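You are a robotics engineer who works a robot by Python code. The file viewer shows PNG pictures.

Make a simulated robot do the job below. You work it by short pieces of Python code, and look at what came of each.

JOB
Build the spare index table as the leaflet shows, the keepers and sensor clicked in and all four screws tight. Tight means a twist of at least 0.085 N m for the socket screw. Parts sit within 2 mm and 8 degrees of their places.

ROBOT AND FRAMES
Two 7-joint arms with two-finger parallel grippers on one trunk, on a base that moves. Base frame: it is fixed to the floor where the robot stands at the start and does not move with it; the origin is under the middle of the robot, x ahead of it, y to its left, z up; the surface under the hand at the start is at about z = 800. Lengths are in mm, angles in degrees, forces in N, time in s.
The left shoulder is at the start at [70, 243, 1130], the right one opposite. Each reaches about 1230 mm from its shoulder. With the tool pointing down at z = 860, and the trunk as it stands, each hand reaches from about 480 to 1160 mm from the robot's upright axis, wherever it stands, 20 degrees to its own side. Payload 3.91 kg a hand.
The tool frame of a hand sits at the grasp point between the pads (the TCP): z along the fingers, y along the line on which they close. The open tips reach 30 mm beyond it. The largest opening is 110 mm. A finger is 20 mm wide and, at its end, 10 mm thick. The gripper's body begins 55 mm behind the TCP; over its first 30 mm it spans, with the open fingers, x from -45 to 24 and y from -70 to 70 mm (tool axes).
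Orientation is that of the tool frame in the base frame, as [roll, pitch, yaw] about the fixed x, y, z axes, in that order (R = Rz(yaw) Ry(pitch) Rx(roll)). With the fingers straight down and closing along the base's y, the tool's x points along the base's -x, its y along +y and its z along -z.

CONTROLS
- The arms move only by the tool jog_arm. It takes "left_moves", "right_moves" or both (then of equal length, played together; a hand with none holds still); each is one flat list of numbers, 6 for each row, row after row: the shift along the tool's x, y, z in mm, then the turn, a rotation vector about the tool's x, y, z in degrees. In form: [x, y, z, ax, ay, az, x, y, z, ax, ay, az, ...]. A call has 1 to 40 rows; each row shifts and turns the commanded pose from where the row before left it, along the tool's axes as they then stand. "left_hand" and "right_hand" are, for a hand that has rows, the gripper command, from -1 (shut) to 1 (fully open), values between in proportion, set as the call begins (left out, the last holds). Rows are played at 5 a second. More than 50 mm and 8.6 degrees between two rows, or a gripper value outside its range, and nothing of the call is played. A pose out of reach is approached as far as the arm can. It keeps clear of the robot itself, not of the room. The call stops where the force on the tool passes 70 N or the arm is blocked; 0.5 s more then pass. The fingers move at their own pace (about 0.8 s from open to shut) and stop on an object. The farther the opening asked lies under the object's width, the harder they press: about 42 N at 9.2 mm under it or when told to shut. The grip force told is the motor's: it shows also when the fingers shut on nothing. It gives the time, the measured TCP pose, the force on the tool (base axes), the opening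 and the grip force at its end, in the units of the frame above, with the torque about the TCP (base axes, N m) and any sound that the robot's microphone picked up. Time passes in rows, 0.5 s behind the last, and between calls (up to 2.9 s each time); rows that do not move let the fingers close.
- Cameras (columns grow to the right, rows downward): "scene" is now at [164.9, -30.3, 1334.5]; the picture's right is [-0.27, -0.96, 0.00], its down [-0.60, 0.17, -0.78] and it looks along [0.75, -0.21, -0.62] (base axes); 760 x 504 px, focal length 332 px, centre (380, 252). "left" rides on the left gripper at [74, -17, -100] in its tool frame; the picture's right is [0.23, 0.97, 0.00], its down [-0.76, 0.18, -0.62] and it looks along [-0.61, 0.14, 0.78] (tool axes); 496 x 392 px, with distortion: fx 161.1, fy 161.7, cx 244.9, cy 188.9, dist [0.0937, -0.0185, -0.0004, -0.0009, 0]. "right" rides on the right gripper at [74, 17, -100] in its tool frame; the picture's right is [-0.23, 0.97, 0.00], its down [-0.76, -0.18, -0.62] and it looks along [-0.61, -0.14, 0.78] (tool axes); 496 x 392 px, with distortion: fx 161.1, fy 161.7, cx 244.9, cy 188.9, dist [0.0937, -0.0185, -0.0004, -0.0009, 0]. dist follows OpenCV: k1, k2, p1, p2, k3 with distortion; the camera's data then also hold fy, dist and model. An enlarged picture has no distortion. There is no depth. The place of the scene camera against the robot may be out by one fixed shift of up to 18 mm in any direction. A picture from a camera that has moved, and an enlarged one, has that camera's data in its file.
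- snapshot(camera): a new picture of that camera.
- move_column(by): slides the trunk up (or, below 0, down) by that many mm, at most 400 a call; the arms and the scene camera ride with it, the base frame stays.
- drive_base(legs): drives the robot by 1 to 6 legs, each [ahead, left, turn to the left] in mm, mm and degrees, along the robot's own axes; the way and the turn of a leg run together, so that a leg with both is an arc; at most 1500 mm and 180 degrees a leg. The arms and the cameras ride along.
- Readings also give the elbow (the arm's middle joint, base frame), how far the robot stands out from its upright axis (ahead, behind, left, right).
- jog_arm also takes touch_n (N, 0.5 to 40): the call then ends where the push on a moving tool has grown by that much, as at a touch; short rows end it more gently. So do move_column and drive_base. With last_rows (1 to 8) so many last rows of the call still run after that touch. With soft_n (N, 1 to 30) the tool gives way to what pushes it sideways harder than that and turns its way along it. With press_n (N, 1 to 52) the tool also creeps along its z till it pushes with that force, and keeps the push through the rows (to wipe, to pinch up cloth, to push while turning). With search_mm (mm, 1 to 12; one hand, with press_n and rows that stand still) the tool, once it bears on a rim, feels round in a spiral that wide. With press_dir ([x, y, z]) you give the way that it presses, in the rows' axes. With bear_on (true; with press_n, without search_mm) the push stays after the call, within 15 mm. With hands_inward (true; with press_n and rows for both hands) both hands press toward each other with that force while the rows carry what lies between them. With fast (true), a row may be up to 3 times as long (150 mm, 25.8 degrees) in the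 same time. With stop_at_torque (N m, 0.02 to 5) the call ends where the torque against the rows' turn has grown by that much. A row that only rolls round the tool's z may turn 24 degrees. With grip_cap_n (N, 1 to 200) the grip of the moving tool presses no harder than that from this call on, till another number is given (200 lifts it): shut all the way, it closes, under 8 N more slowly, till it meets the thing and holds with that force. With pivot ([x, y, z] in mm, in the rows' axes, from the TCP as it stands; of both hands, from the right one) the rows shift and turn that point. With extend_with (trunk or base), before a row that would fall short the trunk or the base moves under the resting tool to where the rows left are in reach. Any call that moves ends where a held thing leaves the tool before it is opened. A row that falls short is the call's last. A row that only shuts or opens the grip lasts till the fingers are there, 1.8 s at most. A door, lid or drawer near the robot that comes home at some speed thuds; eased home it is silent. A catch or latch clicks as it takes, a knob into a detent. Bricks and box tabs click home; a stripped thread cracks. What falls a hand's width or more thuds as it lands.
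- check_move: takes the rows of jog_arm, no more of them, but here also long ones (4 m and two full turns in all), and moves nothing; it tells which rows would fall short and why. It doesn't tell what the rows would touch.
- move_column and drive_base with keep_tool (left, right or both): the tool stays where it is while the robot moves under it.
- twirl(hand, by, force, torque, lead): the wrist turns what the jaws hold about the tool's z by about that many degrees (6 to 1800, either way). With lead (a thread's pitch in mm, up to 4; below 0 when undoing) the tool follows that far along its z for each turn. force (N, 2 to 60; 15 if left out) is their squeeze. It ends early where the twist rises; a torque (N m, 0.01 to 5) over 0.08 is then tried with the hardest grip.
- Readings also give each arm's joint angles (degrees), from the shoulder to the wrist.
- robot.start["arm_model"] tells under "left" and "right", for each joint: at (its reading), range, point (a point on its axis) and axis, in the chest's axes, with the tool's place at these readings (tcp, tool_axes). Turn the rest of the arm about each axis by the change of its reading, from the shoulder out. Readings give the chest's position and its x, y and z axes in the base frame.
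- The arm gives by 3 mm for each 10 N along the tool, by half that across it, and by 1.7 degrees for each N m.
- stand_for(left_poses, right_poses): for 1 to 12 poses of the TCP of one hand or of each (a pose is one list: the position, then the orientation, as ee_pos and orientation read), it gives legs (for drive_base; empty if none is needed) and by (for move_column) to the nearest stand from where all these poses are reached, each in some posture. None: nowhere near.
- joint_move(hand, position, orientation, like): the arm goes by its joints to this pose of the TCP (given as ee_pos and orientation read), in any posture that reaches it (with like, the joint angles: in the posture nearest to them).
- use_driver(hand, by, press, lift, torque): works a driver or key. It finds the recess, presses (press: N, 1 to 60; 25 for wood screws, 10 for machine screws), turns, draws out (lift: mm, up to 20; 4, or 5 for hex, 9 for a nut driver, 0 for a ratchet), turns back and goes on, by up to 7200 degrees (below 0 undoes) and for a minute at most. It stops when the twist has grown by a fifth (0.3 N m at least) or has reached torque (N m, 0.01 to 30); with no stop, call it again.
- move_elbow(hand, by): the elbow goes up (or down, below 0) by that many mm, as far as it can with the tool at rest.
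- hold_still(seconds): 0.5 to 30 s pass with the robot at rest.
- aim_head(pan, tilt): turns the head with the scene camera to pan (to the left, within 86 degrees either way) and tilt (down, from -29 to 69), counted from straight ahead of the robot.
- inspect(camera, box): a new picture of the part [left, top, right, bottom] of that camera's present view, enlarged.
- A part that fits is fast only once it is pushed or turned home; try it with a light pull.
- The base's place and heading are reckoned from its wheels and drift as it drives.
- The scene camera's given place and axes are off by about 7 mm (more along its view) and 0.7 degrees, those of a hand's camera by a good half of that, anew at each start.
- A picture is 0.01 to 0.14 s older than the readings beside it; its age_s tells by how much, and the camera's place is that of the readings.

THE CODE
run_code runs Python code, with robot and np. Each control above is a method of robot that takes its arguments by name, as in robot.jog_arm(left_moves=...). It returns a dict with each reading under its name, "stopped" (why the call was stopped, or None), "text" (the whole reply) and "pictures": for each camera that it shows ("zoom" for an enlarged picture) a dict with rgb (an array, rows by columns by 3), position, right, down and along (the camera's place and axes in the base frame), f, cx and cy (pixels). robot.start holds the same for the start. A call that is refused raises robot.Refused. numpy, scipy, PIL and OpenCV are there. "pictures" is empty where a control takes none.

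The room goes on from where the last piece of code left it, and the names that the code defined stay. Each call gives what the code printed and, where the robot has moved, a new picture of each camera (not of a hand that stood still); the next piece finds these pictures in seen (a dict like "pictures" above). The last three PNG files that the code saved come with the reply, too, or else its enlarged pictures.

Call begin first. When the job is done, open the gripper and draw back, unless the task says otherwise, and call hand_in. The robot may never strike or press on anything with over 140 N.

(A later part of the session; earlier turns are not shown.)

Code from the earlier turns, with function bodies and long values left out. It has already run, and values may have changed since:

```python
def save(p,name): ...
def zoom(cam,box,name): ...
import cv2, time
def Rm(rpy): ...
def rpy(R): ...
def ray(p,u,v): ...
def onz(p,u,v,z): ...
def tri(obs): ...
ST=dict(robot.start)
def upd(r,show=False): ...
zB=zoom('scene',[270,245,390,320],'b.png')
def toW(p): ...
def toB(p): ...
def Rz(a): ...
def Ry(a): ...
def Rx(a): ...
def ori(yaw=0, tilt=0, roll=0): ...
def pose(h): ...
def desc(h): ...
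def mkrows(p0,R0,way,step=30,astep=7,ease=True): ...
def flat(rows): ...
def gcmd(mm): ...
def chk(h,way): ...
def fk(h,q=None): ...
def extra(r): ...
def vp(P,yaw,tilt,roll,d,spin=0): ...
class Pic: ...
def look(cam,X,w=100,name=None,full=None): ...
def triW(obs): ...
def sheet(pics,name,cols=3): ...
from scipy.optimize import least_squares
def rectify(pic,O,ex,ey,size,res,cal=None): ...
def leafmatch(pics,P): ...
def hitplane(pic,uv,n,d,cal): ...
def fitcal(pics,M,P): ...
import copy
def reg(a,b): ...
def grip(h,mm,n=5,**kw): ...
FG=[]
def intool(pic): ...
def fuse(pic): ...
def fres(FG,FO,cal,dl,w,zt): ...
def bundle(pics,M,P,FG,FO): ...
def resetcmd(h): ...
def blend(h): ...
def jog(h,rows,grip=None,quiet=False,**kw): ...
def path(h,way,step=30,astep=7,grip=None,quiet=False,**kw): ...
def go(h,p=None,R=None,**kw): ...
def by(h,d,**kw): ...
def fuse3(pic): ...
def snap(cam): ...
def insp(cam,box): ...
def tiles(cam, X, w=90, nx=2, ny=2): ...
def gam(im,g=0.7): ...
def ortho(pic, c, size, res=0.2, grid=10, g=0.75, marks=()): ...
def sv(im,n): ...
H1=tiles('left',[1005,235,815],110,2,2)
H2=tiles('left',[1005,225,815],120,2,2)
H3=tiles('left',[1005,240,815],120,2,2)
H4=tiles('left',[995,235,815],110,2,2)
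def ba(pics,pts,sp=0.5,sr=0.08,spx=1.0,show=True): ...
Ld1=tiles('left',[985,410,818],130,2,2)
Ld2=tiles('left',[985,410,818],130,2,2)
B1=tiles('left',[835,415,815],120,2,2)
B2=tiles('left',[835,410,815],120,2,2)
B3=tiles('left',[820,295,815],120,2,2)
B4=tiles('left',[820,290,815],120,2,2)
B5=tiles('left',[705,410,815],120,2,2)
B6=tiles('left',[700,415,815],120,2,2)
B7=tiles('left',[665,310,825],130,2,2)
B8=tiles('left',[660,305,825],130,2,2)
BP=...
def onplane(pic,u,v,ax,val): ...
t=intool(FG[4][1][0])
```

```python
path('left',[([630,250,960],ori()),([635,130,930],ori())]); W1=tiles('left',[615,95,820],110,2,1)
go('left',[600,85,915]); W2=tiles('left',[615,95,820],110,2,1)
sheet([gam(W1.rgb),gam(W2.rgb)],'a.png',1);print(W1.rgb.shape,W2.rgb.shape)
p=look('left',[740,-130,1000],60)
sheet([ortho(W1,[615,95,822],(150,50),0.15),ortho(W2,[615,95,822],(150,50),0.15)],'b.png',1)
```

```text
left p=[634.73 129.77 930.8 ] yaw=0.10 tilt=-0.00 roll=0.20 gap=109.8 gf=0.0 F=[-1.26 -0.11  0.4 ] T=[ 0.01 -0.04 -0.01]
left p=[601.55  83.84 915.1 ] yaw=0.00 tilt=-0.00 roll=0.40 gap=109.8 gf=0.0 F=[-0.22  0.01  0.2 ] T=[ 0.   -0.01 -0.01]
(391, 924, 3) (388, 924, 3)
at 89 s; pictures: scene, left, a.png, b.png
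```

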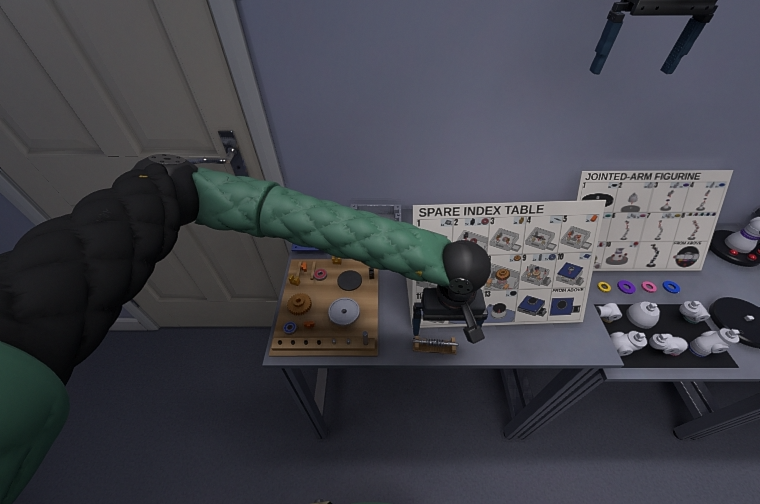

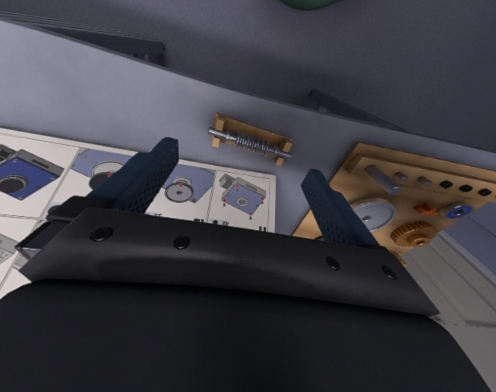

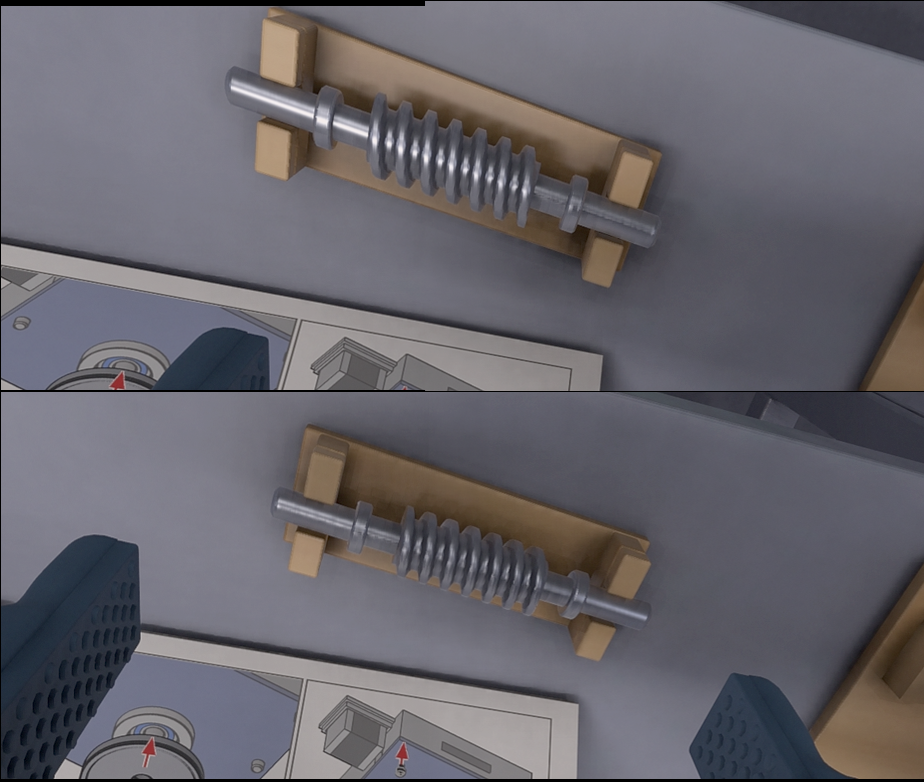

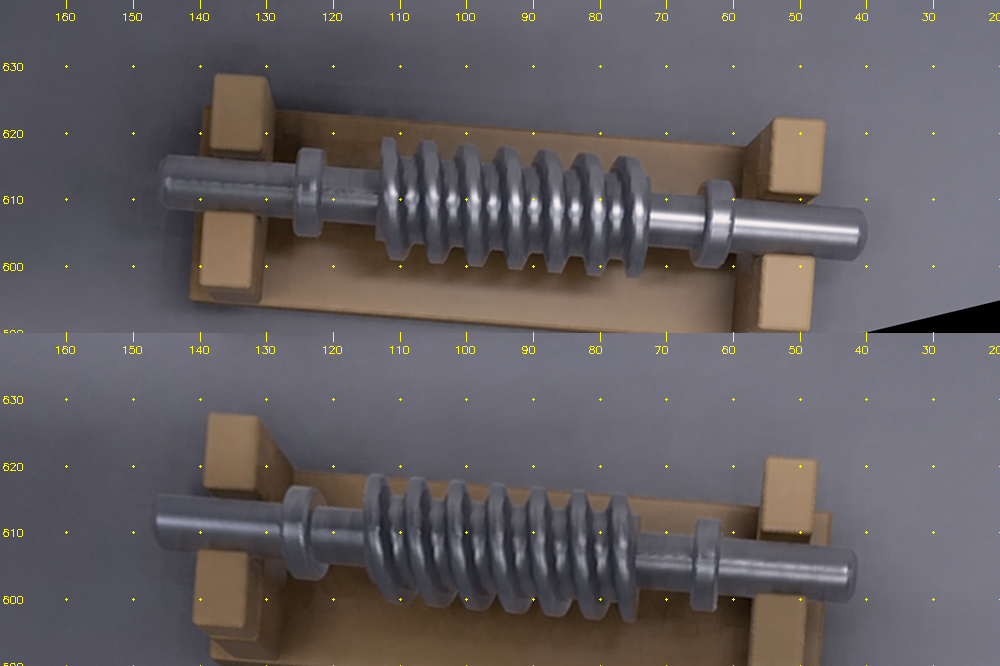

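```python
path('left',[([620,200,960],ori()),([680,340,960],ori()),([900,320,950],ori(70)),([934,233,900],ori(88.5))],grip=gcmd(34))
P=tiles('left',[934,233,846],110,2,2); sv(ortho(P,[960,233,846],(170,110),0.2),'a.png')
print(fk('left')[0][[3,5]])
```

```text
left p=[933.92 232.76 899.3 ] yaw=88.90 tilt=-0.10 roll=0.10 gap=33.5 gf=0.0 F=[-1.09 -0.26  0.5 ] T=[0.02 0.03 0.02]
[[ 669.63  647.19 1209.82]
 [ 926.7   232.64 1097.14]]
at 95 s; pictures: scene, left, a.png
```

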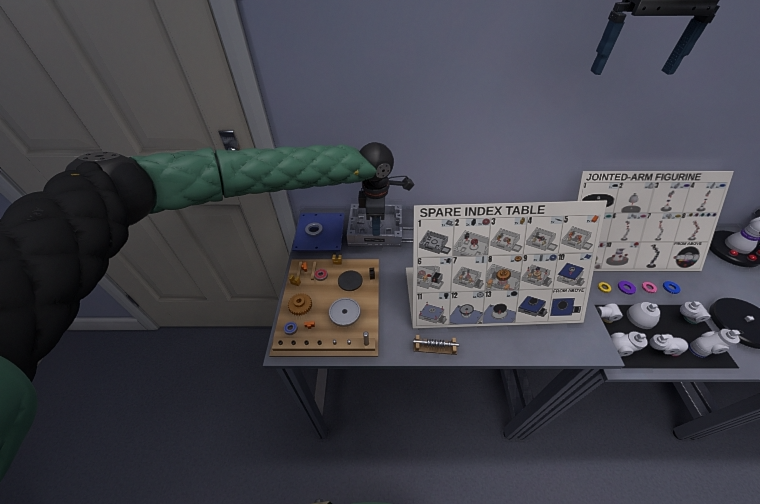

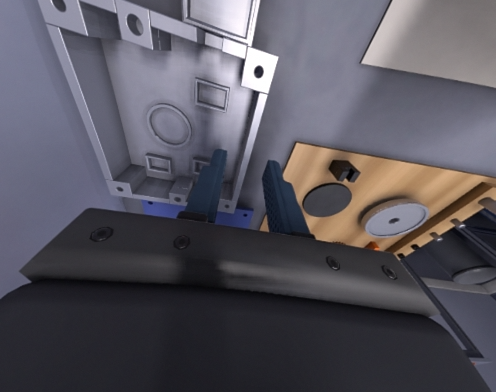

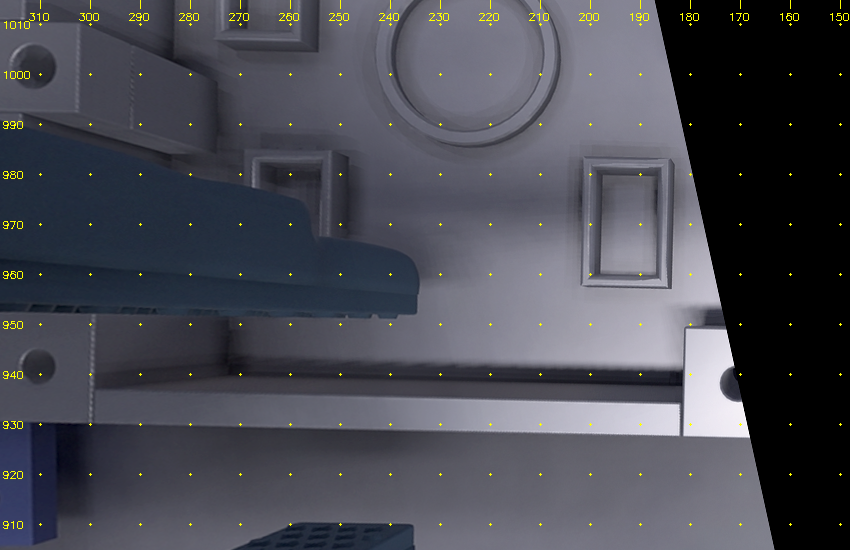

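```python
go('left',[932.5,233,862],step=10,touch_n=6)
grip('left',0,n=7)
r=by('left',[-20,0,0],step=2,touch_n=15)
r=upd(robot.hold_still(seconds=0.6));print(desc('left'))
```

```text
left p=[932.11 233.17 861.1 ] yaw=88.90 tilt=-0.10 roll=0.10 gap=33.5 gf=0.2 F=[ 0.21  0.53 -0.1 ] T=[-0.03 -0.03  0.01]
left p=[931.89 233.18 861.6 ] yaw=88.40 tilt=-0.20 roll=0.10 gap=6.7 gf=41.7 F=[-1.92  0.14  0.5 ] T=[ 0.1   0.01 -0.2 ]
left p=[914.71 234.52 862.1 ] yaw=88.80 tilt=-0.00 roll=-0.10 gap=6.7 gf=42.2 F=[7.87 0.71 0.5 ] T=[-0.54 -0.15  0.11]
left p=[914.62 234.48 862.1 ] yaw=88.80 tilt=-0.00 roll=-0.10 gap=6.7 gf=42.2 F=[ 7.87 -0.27  0.1 ] T=[ 0.03 -0.03 -0.08]
at 102 s; pictures: scene, left
```

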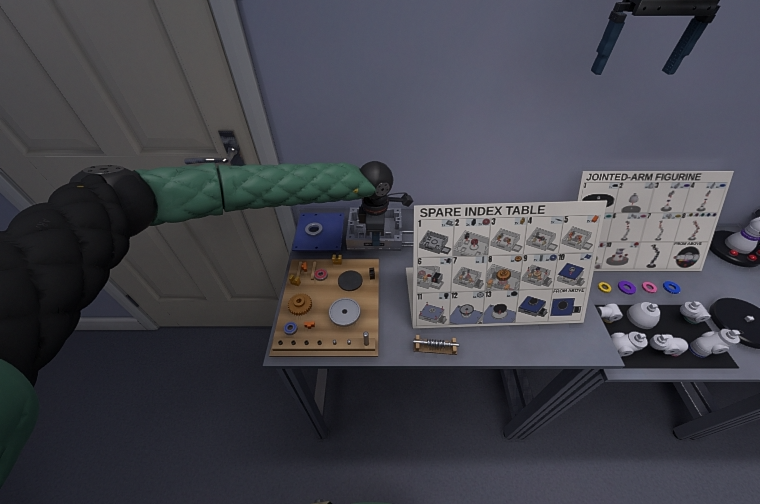

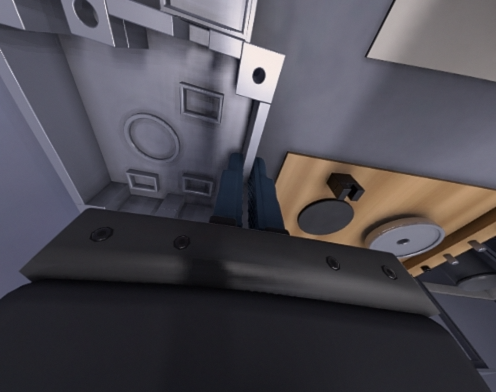

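```python
r=by('left',[-28,0,0],step=2.5,touch_n=10)
r=by('left',[2,0,0])
grip('left',30)
r=by('left',[0,0,60],step=15)
path('left',[([950,260,950],ori(60)),([975,245,925],ori(0))],grip=1)
H5=tiles('left',[958,235,815],125,2,2)
sheet([ortho(H5,[958,237,846.5],(180,160),0.2),ortho(H5,[958,237,816.5],(180,160),0.2)],'a.png',2)
```

```text
>> stopped in row 4 (left hand): the force on the tool changed by as much as was asked; the commanded pose now lies on the row's line, as far along as the tool got | stopped in row 4 (left hand): the force on the tool changed by as much as was asked; the commanded pose now lies on the row's line, as far along as the tool got
left p=[912.25 234.42 862.2 ] yaw=88.80 tilt=-0.10 roll=0.10 gap=6.7 gf=42.2 F=[-7.1   2.02  2.8 ] T=[ 0.1  -0.06  0.  ]
left p=[912.77 234.22 862.2 ] yaw=88.90 tilt=-0.10 roll=0.20 gap=6.7 gf=42.2 F=[-10.57   2.47   3.2 ] T=[-0.09  0.04 -0.1 ]
left p=[911.8  234.45 862.6 ] yaw=88.90 tilt=-0.00 roll=0.10 gap=29.8 gf=0.0 F=[-0.49  0.11 -0.6 ] T=[-0.01 -0.03 -0.01]
left p=[914.24 233.11 922.2 ] yaw=88.90 tilt=-0.10 roll=0.10 gap=29.8 gf=0.1 F=[-0.88  0.27  0.  ] T=[-0.    0.01  0.03]
left p=[976.01 246.35 923.4 ] yaw=-0.20 tilt=0.10 roll=-0.00 gap=110.3 gf=0.1 F=[ 0.23  0.21 -0.2 ] T=[ 0.04 -0.    0.  ]
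at 111 s; pictures: scene, left, a.png
```

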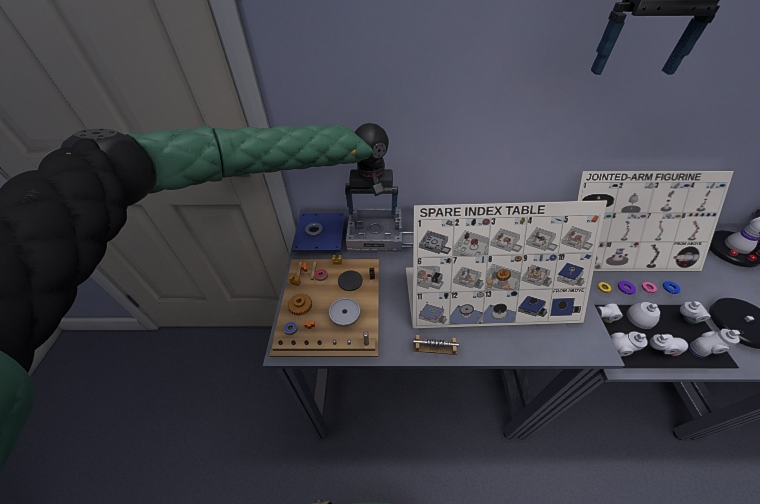

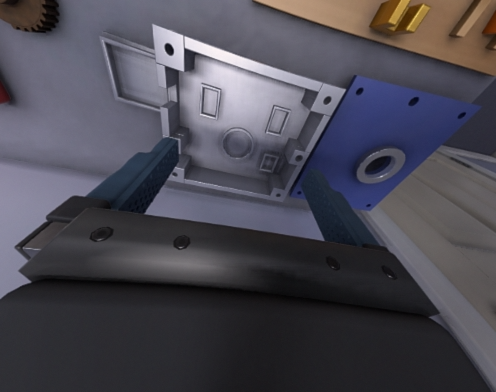

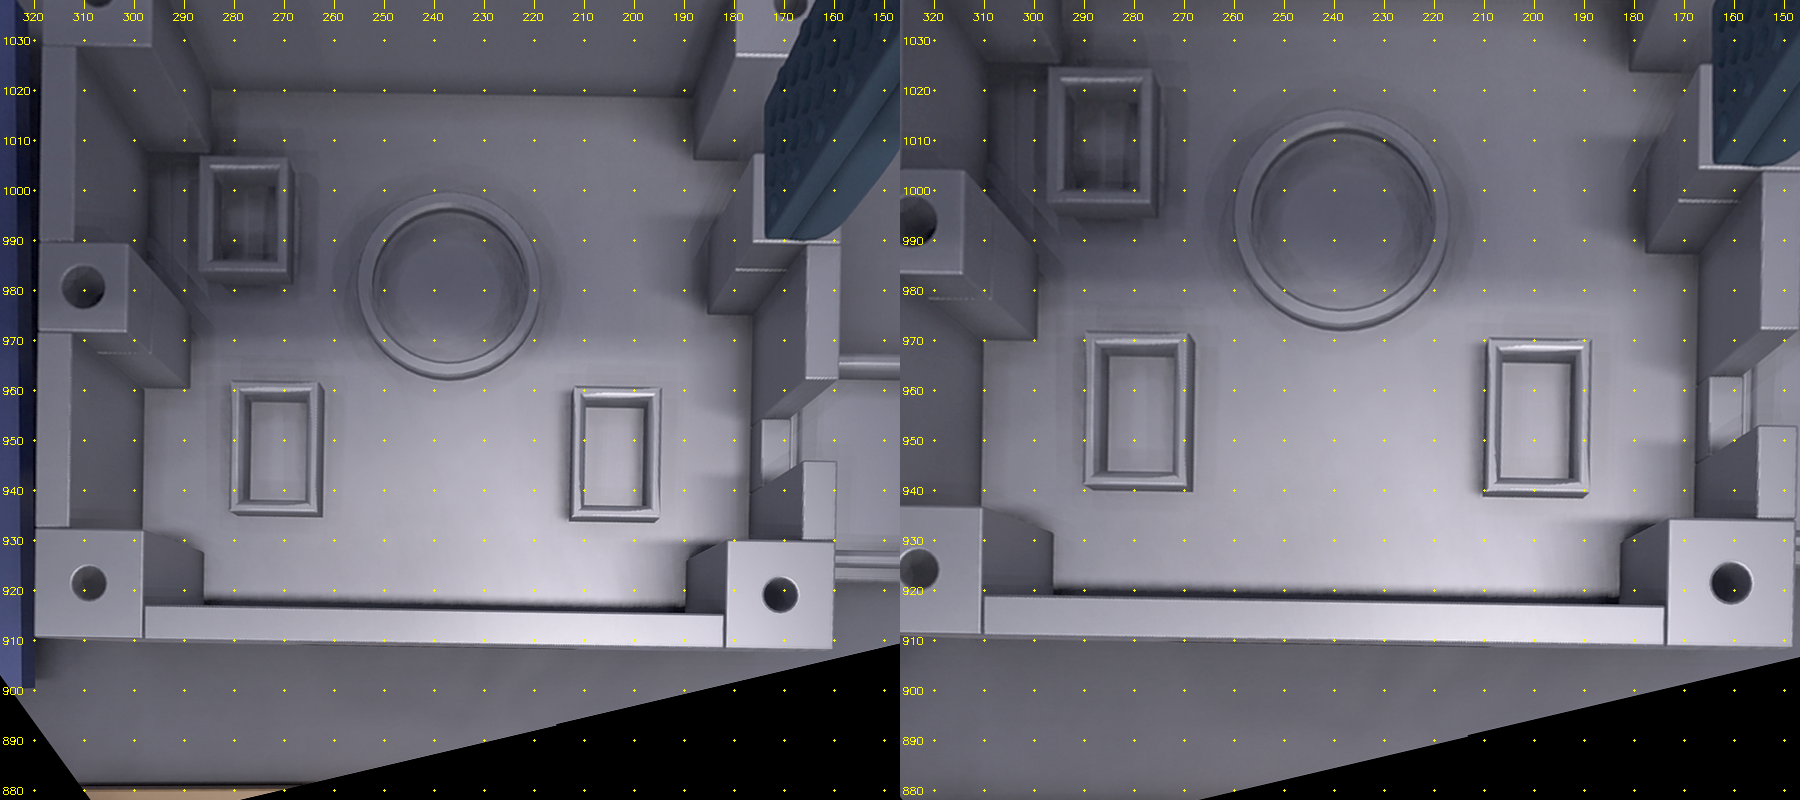

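```python
from scipy.ndimage import map_coordinates, gaussian_filter
def circ(x,y,z,r,n=32,a0=0,a1=360):
    t=np.radians(np.linspace(a0,a1,n+1)); return np.c_[x+r*np.cos(t),y+r*np.sin(t),np.full(n+1,z)]
def seg(a,b,ds=1.5):
    a=np.array(a,float);b=np.array(b,float);n=max(2,int(np.linalg.norm(b-a)/ds)); return a+np.linspace(0,1,n+1)[:,None]*(b-a)
def rect(x,y,z,dx,dy,ds=1.5):
    c=[(x-dx/2,y-dy/2,z),(x+dx/2,y-dy/2,z),(x+dx/2,y+dy/2,z),(x-dx/2,y+dy/2,z)]
    return [seg(c[i],c[(i+1)%4],ds) for i in range(4)]
def place(M,q): # q = x,y,z,yaw
    R=Rz(q[3]); return [m@R.T+np.array(q[:3]) for m in M]
def overlay(pic,M,col=(0,255,0),im=None,g=0.7,dots=True):
    im=np.ascontiguousarray(gam(pic.rgb,g)) if im is None else im
    for m in M:
        uv=pic.proj(m)
        if dots:
            for u,v in uv:
                if 0<=u<im.shape[1] and 0<=v<im.shape[0]: cv2.circle(im,(int(u*16),int(v*16)),14,col,-1,cv2.LINE_AA,4)
        else: cv2.polylines(im,[(uv*16).astype('int32')],False,col,1,cv2.LINE_AA,4)
    return im
def fingermask(pic,uv,gap):
    # True where the hand itself hides the pixel
    if pic.cam=='scene' or gap is None: return np.zeros(len(uv),bool)
    t=intool(pic);bad=np.zeros(len(uv),bool)
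    boxes=[((-11,11),(s*(gap/2-1),s*(gap/2+11)),(0,31)) for s in(-1,1)]+[((-11,11),(s*(gap/2-1),s*(gap/2+16)),(-60,2)) for s in(-1,1)]+[((-45,25),(-72,72),(-70,-53))]
    for b in boxes:
        c=t.proj(np.array([[x,y,z] for x in b[0] for y in b[1] for z in b[2]])).astype('float32');hull=cv2.convexHull(c)
        bad|=np.array([cv2.pointPolygonTest(hull,(float(u),float(v)),False)>=0 for u,v in uv])
    return bad
def edgefit(pics,fn,x0,prior,rngs=(12,8,4,3),gap=None,verbose=True,thr=1.5):
    if not isinstance(pics,list): pics=[pics]
    x=np.array(x0,float);prior=np.array(prior,float)
    Gs=[gaussian_filter(gam(p.rgb,0.7).astype(float),(0.8,0.8,0)) for p in pics]
    for rg in rngs:
        M=fn(x);X=np.concatenate([(m[1:]+m[:-1])/2 for m in M]);Tn=np.concatenate([m[1:]-m[:-1] for m in M]);D=[]
        for p,G in zip(pics,Gs):
            uv=p.proj(X);t=p.proj(X+Tn*0.01)-uv;t/=np.linalg.norm(t,axis=1)[:,None]+1e-12;n=np.c_[-t[:,1],t[:,0]]
            s=np.arange(-rg-1,rg+1.01,0.5);prof=0
            for k in(-1.5,0,1.5):
                Q=uv[:,None]+s[None,:,None]*n[:,None]+k*t[:,None]
                prof=prof+np.stack([map_coordinates(G[...,c],[Q[...,1],Q[...,0]],order=1,mode='nearest') for c in range(3)],-1)/3
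            g=np.linalg.norm(prof[:,4:]-prof[:,:-4],axis=2)/2/1.7;ss=s[2:-2]
            k=np.argmax(g*np.exp(-0.5*(ss/(rg*0.9))**2),1);gm=g[np.arange(len(k)),k]
            ok=(gm>thr)&(k>0)&(k<len(ss)-1)&(uv[:,0]>15)&(uv[:,1]>15)&(uv[:,0]<G.shape[1]-15)&(uv[:,1]<G.shape[0]-15)&~fingermask(p,uv,getattr(p,'gap',gap))
            kk=k.clip(1,len(ss)-2);i=np.arange(len(k));a,b,c=g[i,kk-1],g[i,kk],g[i,kk+1];off=(0.5*(a-c)/np.where(np.abs(a-2*b+c)>1e-6,a-2*b+c,-1)).clip(-1,1)*0.5
            D.append((ok,uv+(ss[kk]+off)[:,None]*n,n))
        def res(y):
            X=np.concatenate([(m[1:]+m[:-1])/2 for m in fn(y)])
            return np.concatenate([((p.proj(X[ok])-q[ok])*n[ok]).sum(1) for p,(ok,q,n) in zip(pics,D)]+[(y-x0)/prior])
        s=least_squares(res,x,loss='cauchy',f_scale=max(1,rg/4));x=s.x
    r=s.fun[:-len(x)]
    if verbose: print('fit',x,'n',len(r),'of',len(X)*len(pics),'med|r| %.2f'%np.median(np.abs(r)),'in1px %.2f'%np.mean(np.abs(r)<1))
    return x
def hmodel(zp=-30,zr=-34,pa=-25,pl=40,sa=30,sl=48,ra=15,ro=22.2,pw=20.6,ph=30.6,top=True,floor=True):
    M=[]
    if top:
        for a in(-60,60):
            for l in(-70,70): M+=[circ(a,l,0,3.6,16)]
        M+=[circ(0,72,0,4.4,16),circ(20,-72,0,4.4,16)]
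    if floor:
        M+=rect(pa,pl,zp,ph,pw)+rect(pa,-pl,zp,ph,pw)+rect(sa,sl,zp,ph-4,pw)+[circ(ra,0,zr,ro,48)]
    return M
HQs=[H1,H2,H3,H4]
for h in HQs+[H5]: h.gap=110
Hq=[]
for h,q0 in zip(HQs+[H5],[[1000.3,237,846,-1.5]]*4+[[980.3,239,846,-1]]):
    q=edgefit(h,lambda q:place(hmodel(floor=False),q),q0,[3,3,3,2]);Hq.append(q)
sv(overlay(H5,place(hmodel(),Hq[4])),'a.png');sv(overlay(H2,place(hmodel(),Hq[1])),'b.png')
```

```text
fit [1000.48  237.12  845.64   -1.61] n 55 of 96 med|r| 0.28 in1px 0.85
fit [1000.51  237.01  845.06   -1.51] n 48 of 96 med|r| 0.44 in1px 0.71
fit [1001.47  235.58  844.85   -1.51] n 80 of 96 med|r| 0.53 in1px 0.71
fit [1000.62  237.64  844.64   -1.45] n 60 of 96 med|r| 0.39 in1px 0.97
fit [980.25 239.16 844.44  -0.96] n 74 of 96 med|r| 0.35 in1px 0.96
at 111 s; pictures: a.png, b.png
```

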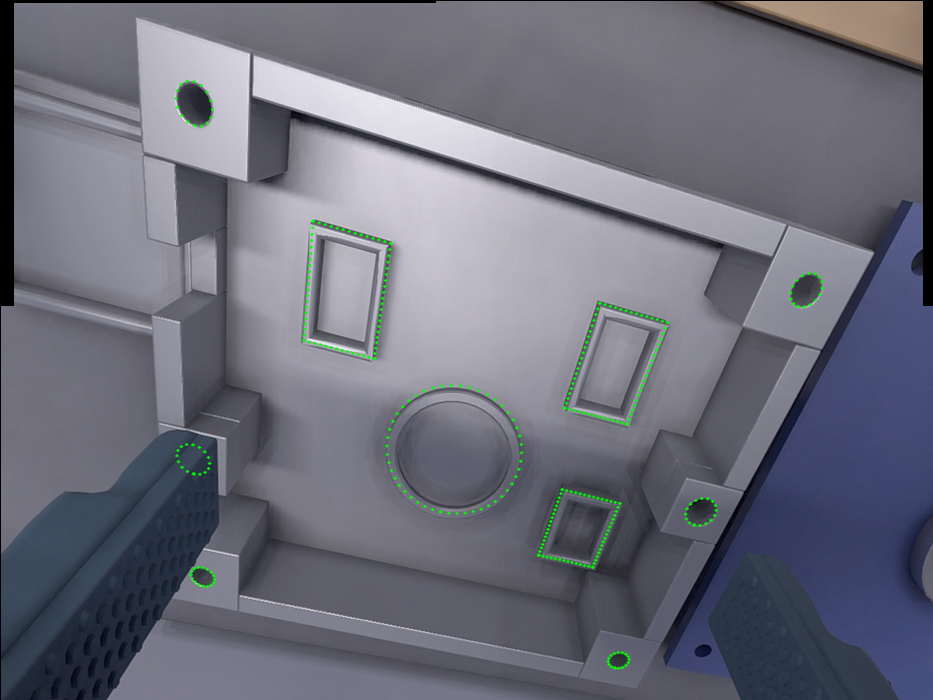

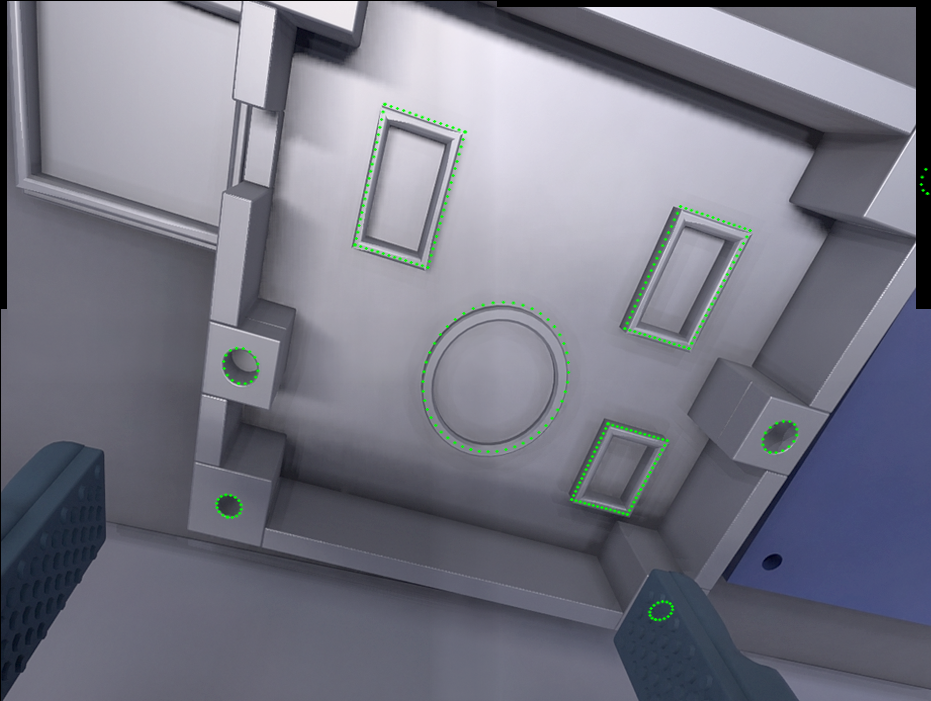

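```python
def rel(pic,q):
    d=copy.copy(pic);R=Rz(q[3]);d.on=R.T@(pic.on-q[:3]);d.Rn=R.T@pic.Rn;return d
Hr=[rel(h,q) for h,q in zip(HQs+[H5],Hq)]
for nm,x0,fn in [('pL',[-25,40,-30,30.6,20.6],lambda x:rect(*x)),('pR',[-25,-40,-30,30.6,20.6],lambda x:rect(*x)),('se',[30,48,-30,26.6,20.6],lambda x:rect(*x)),
   ('ring',[15,0,-33,21.5,18],lambda x:[circ(x[0],x[1],x[2],x[3],48),circ(x[0],x[1],x[2],x[4],48)]),('dR',[20,-72,0,4.4],lambda x:[circ(*x,24)]),('dL',[0,72,0,4.4],lambda x:[circ(*x,24)])]:
    print(nm);edgefit(Hr,fn,x0,[1.5]*len(x0),rngs=(4,3,2))
sheet([ortho(Hr[1],[0,0,-30],(120,100),0.13),ortho(Hr[2],[0,0,-30],(120,100),0.13)],'a.png',2)
```

```text
pL
Traceback (most recent call last):
  File "code30", line 7, in <module>
    print(nm);edgefit(Hr,fn,x0,[1.5]*len(x0),rngs=(4,3,2))
              ~~~~~~~^^^^^^^^^^^^^^^^^^^^^^^^^^^^^^^^^^^^^
  File "code29", line 50, in edgefit
    s=least_squares(res,x,loss='cauchy',f_scale=max(1,rg/4));x=s.x
  File "code29", line 49, in res
    return np.concatenate([((p.proj(X[ok])-q[ok])*n[ok]).sum(1) for p,(ok,q,n) in zip(pics,D)]+[(y-x0)/prior])
                                    ~^^^^
IndexError: boolean index did not match indexed array along axis 0; size of axis is 96 but size of corresponding boolean axis is 66
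at 111 s; pictures: none, as the robot has not moved
```

```python
def seg(a,b,n=12):
    a=np.array(a,float);b=np.array(b,float); return a+np.linspace(0.04,0.96,n+1)[:,None]*(b-a)
def rect(x,y,z,dx,dy,n=12):
    c=[(x-dx/2,y-dy/2,z),(x+dx/2,y-dy/2,z),(x+dx/2,y+dy/2,z),(x-dx/2,y+dy/2,z)]
    return [seg(c[i],c[(i+1)%4],n) for i in range(4)]
for nm,x0,fn in [('pL',[-25,40,-30,30.6,20.6],lambda x:rect(*x)),('pR',[-25,-40,-30,30.6,20.6],lambda x:rect(*x)),('se',[30,48,-30,26.6,20.6],lambda x:rect(*x)),
   ('ring',[15,0,-33,21.5,18],lambda x:[circ(x[0],x[1],x[2],x[3],48),circ(x[0],x[1],x[2],x[4],48)]),('dR',[20,-72,0,4.4],lambda x:[circ(*x,24)]),('dL',[0,72,0,4.4],lambda x:[circ(*x,24)])]:
    print(nm);edgefit(Hr,fn,x0,[1.5]*len(x0),rngs=(4,3,2))
sheet([ortho(Hr[1],[0,0,-30],(120,100),0.13),ortho(Hr[2],[0,0,-30],(120,100),0.13)],'a.png',2)
```

```text
pL
fit [-24.72  40.35 -28.86  30.48  20.26] n 240 of 240 med|r| 0.50 in1px 0.90
pR
fit [-24.68 -40.69 -31.3   30.89  20.11] n 214 of 240 med|r| 0.52 in1px 0.73
se
fit [ 29.66  48.7  -29.54  25.36  20.59] n 239 of 240 med|r| 0.26 in1px 0.92
ring
fit [ 15.7   -0.02 -32.64  22.01  18.83] n 480 of 480 med|r| 0.57 in1px 0.75
dR
fit [ 20.13 -71.99   0.13   4.48] n 49 of 120 med|r| 0.41 in1px 1.00
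dL
fit [-0.03 72.07 -0.07  4.42] n 120 of 120 med|r| 0.24 in1px 0.91
at 111 s; pictures: a.png
```

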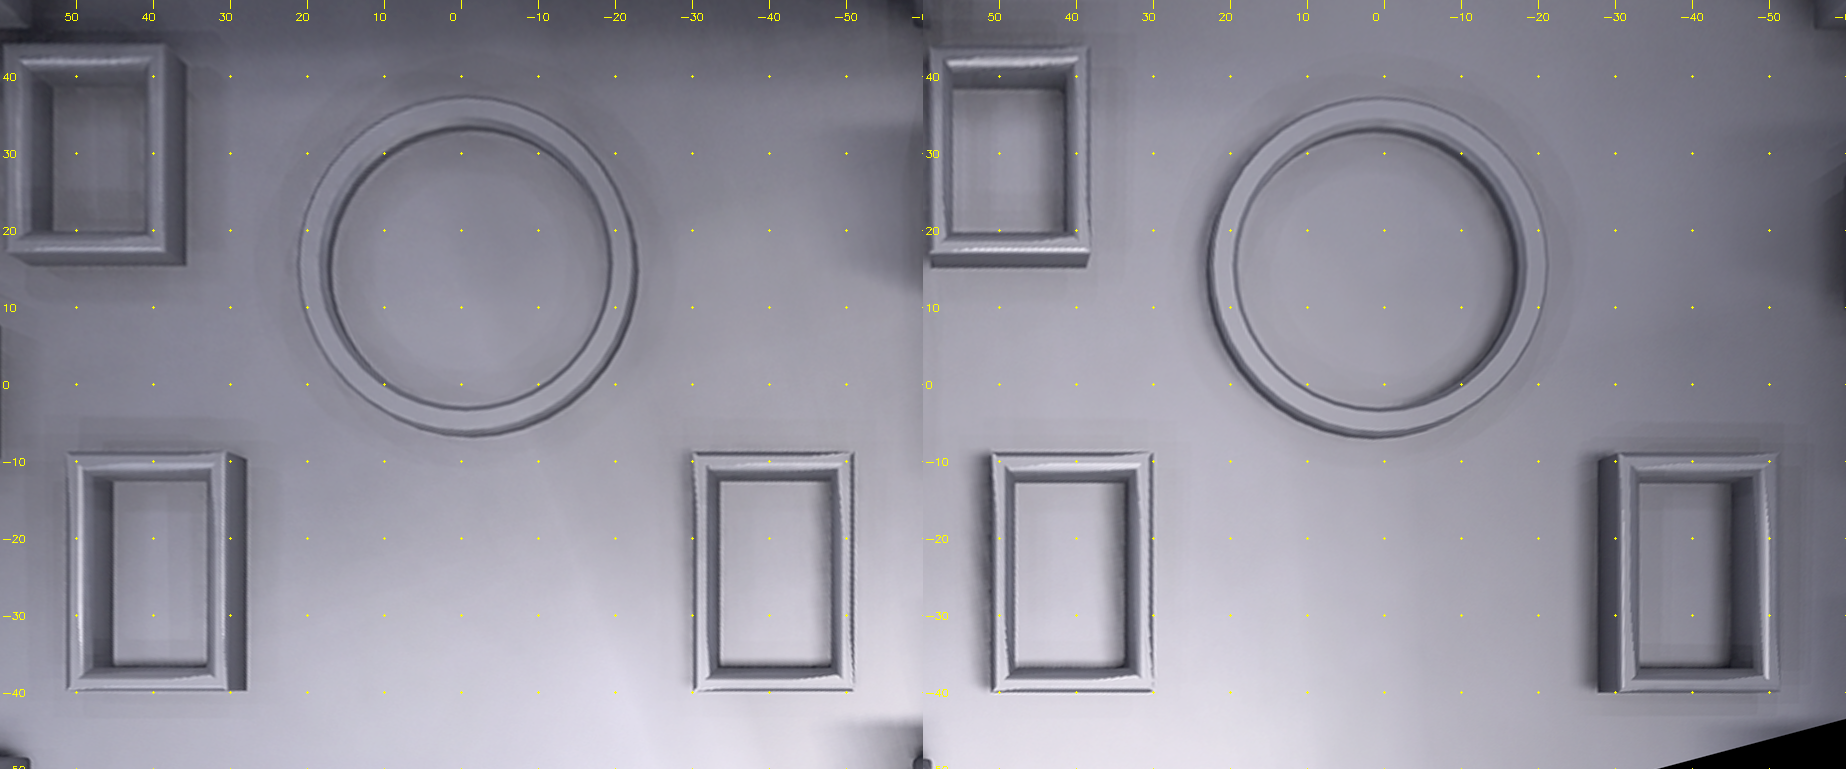

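```python
def hmodel(top=True,floor=True,skip=()):
    M=[]
    if top:
        for a in(-60,60):
            for l in(-70,70): M+=[circ(a,l,0,3.6,16)]
        M+=[circ(0,72,0,4.45,16),circ(20,-72,0,4.45,16)]
    if floor:
        if 'L' not in skip: M+=rect(-24.4,40.5,-30,30.8,20.8,8)
        if 'R' not in skip: M+=rect(-24.4,-40.5,-30,30.8,20.8,8)
        if 'S' not in skip: M+=rect(30.6,48.6,-30,26.6,20.8,8)
        if 'O' not in skip: M+=[circ(15.6,0,-32.6,22,32)]
    return M
HOUS=Hq[4].copy()
def hp(a,l,z=0,q=None):
    q=HOUS if q is None else q; return np.array(q[:3])+Rz(q[3])@np.array([a,l,z],float)
def view(X,w=85,nx=1,ny=1,h='left'):
    p=tiles(h,X,w,nx,ny) if nx*ny>1 else look(h,X,w); p.gap=ST[h+'_finger_gap']; return p
def big(im,k=2): return cv2.resize(im,None,fx=k,fy=k,interpolation=cv2.INTER_CUBIC)
def show(pic,M,name,k=2,g=0.7,M2=None):
    d=copy.copy(pic);d.rgb=big(pic.rgb,k);d.f*=k;d.fy*=k;d.cx*=k;d.cy*=k
    im=overlay(d,M,g=g)
    if M2: im=overlay(d,M2,(255,60,60),im)
    if name: sv(im,name)
    return im
SEN=rect(-6.75,0,0,6.5,14,8)+rect(6.75,0,0,6.5,14,8)
path('left',[([900,270,930],ori(3)),([811.6,243.6,885],ori(6.3))],grip=gcmd(30))
P=view([811.6,243.6,830],70)
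q=edgefit(P,lambda x:place(SEN,[x[0],x[1],834.5,x[2]]),[811.6,243.6,6.3],[2,2,3]);show(P,place(SEN,[q[0],q[1],834.5,q[2]]),'a.png',g=0.55)
```

```text
left p=[811.65 243.62 884.3 ] yaw=6.20 tilt=-0.30 roll=0.20 gap=29.6 gf=0.1 F=[-0.21  0.23  0.1 ] T=[ 0.01 -0.02 -0.01]
fit [812.67 243.69   6.16] n 13 of 64 med|r| 0.75 in1px 0.54
at 114 s; pictures: scene, left, a.png
```

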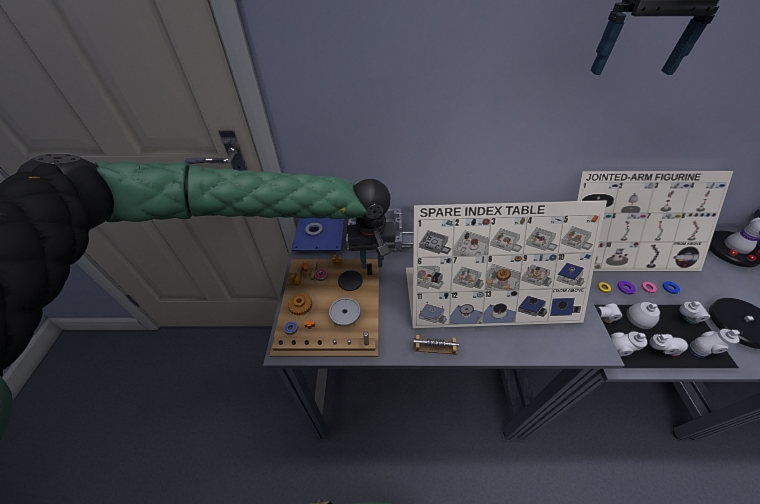

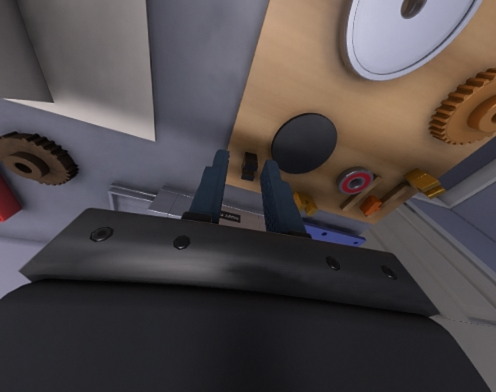

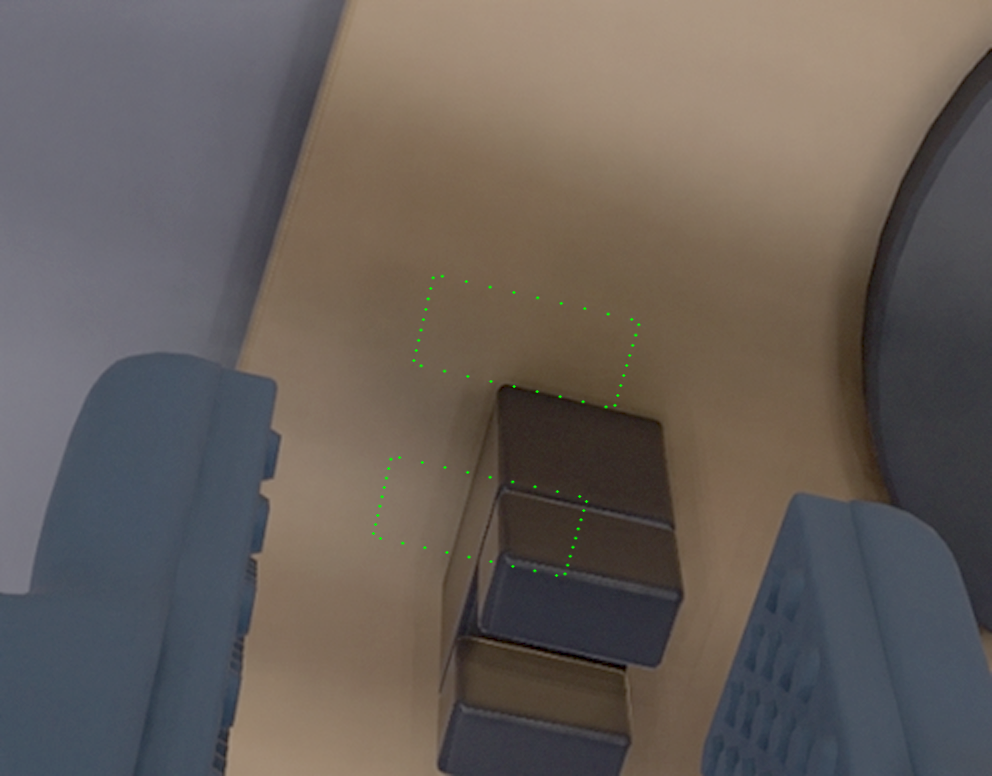

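```python
print(P.onz(503/2,555/2,834.5),P.onz(683/2,592/2,834.5),P.onz(505/2,385/2,808),P.onz(660/2,422/2,808))
print(triW([(P,503/2,555/2),(B3,185,185),(B4,291,257)]))
ZB=Pic('scene',zB);print(ZB.onz(636,233,808),ZB.onz(668,232,808),ZB.onz(691,106,808))
now=insp('scene',[330,245,420,305]).save('a.png')
print(P.tool[0],P.on,P.f,P.cx,P.cy,P.rgb.shape)
full=snap('left');sv(ortho(full,[830,280,808],(160,140),0.25),'b.png');sv(ortho(B3,[830,280,808],(160,140),0.25),'c.png')
```

```text
[821.7  247.09 834.5 ] [820.19 260.33 834.5 ] [821.22 247.17 808.  ] [820.04 260.1  808.  ]
(array([799.29, 240.8 , 861.98]), [6.82, 4.43, 7.46])
[807.23 254.6  808.  ] [807.77 240.82 808.  ] [878.94 231.13 808.  ]
[812.11 243.46 884.63] [741.51 218.39 985.32] 1146.5 247.1 455.4 (388, 496, 3)
at 114 s; pictures: a.png, b.png, c.png
```

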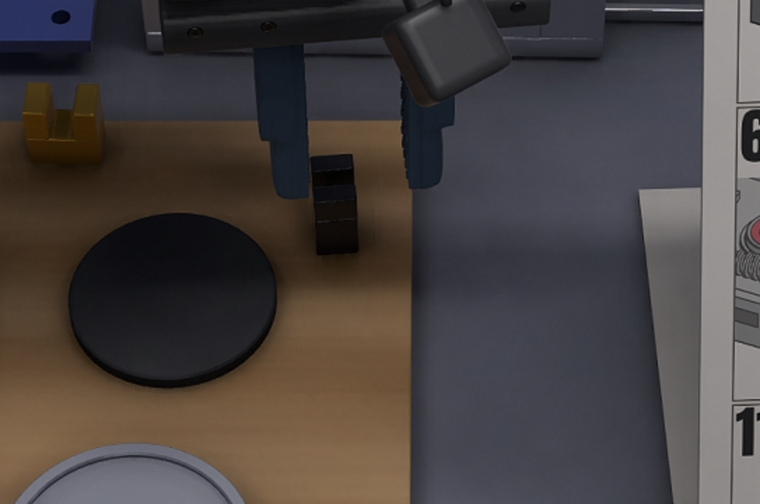

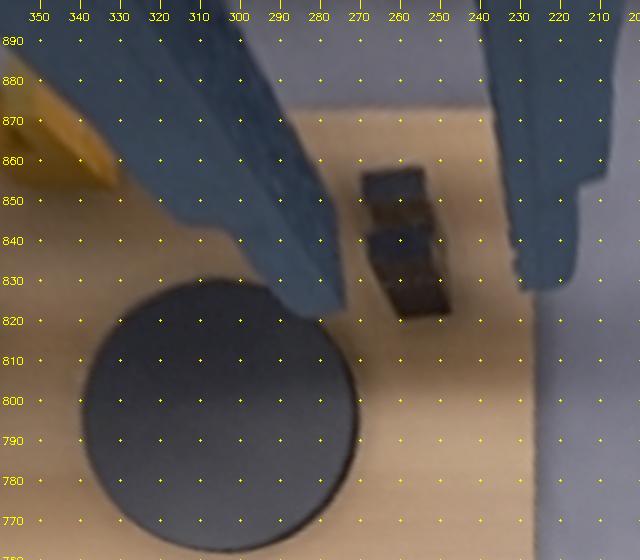

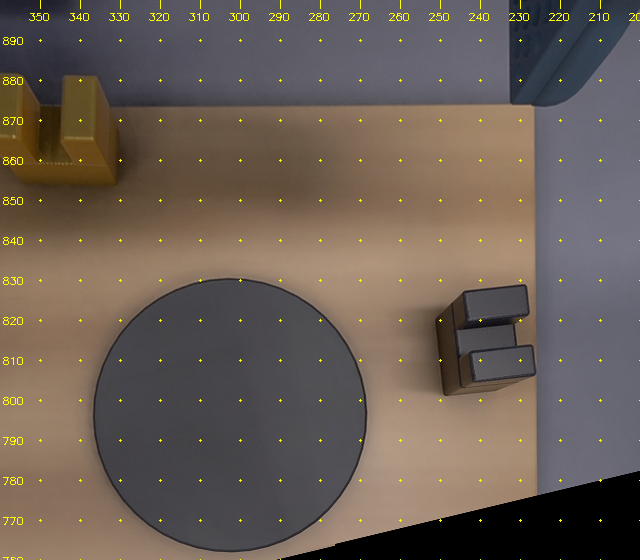

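```python
go('left',[830.8,254.7,880],ori(5.5))
P=view([830.8,254.7,825],70)
q=edgefit(P,lambda x:place(SEN,[x[0],x[1],834.5,x[2]]),[830.8,254.7,5.5],[2,2,3]);show(P,place(SEN,[q[0],q[1],834.5,q[2]]),'a.png',g=0.55,M2=place(rect(0,0,0,20,14),[q[0],q[1],808,q[2]]))
```

```text
left p=[832.32 255.27 880.3 ] yaw=5.60 tilt=-0.00 roll=0.20 gap=29.6 gf=0.1 F=[-0.6  -0.37  0.1 ] T=[-0.01  0.03  0.02]
fit [828.62 255.23   4.73] n 44 of 64 med|r| 1.01 in1px 0.48
at 114 s; pictures: scene, left, a.png
```

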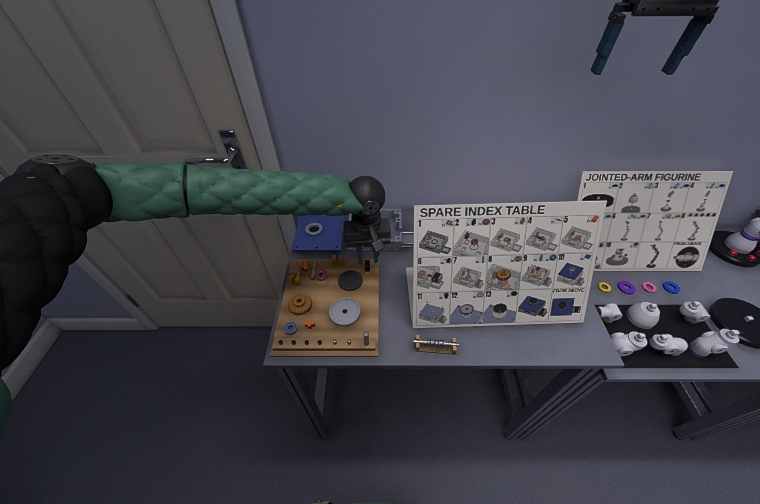

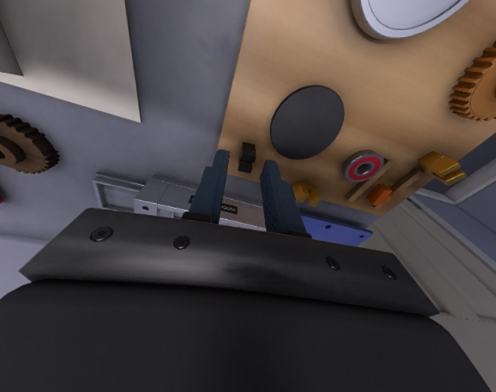

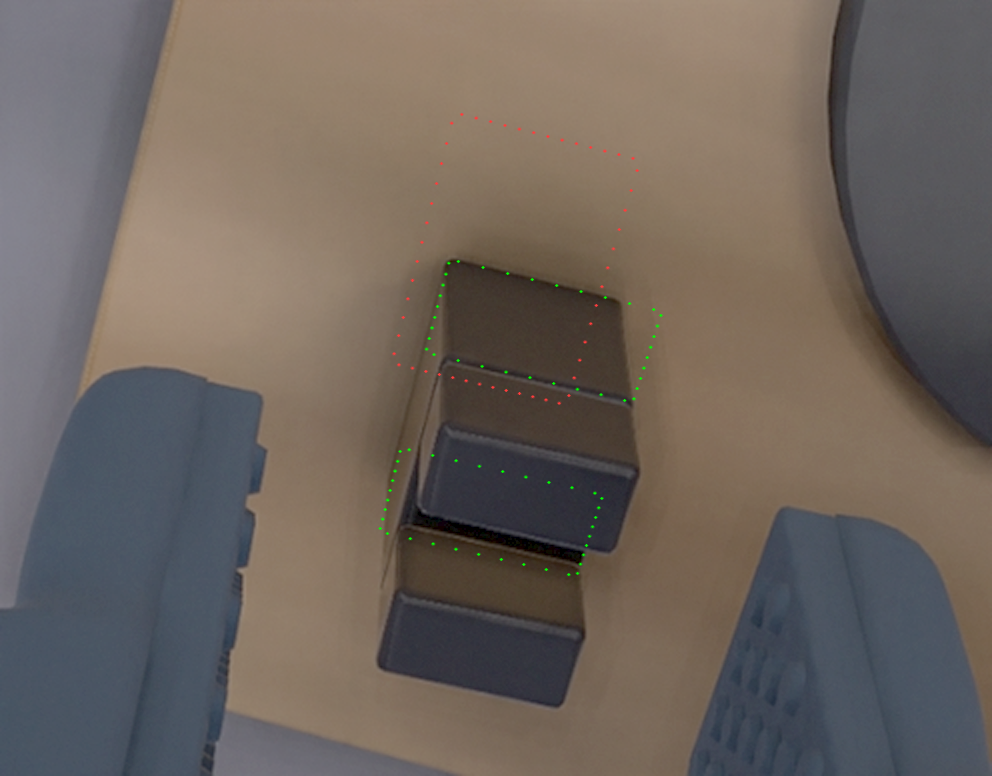

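```python
print(P.onz(447/2,432/2,834.5),P.onz(638/2,470/2,834.5))
ps=[]
for i in range(3):
    r=upd(robot.hold_still(seconds=1.5));print(ST['time_s'],extra(r))
    ps.append(view([842,260,825],70))
sheet([gam(p.rgb,0.55) for p in ps],'a.png')
P=ps[-1]
sv(ortho(P,[842,260,834.5],(60,50),0.08,g=0.55),'b.png')
```

```text
[830.63 251.14 834.5 ] [829.06 264.14 834.5 ]
115.7 
117.2 
118.7
at 119 s; pictures: scene, a.png, b.png
```

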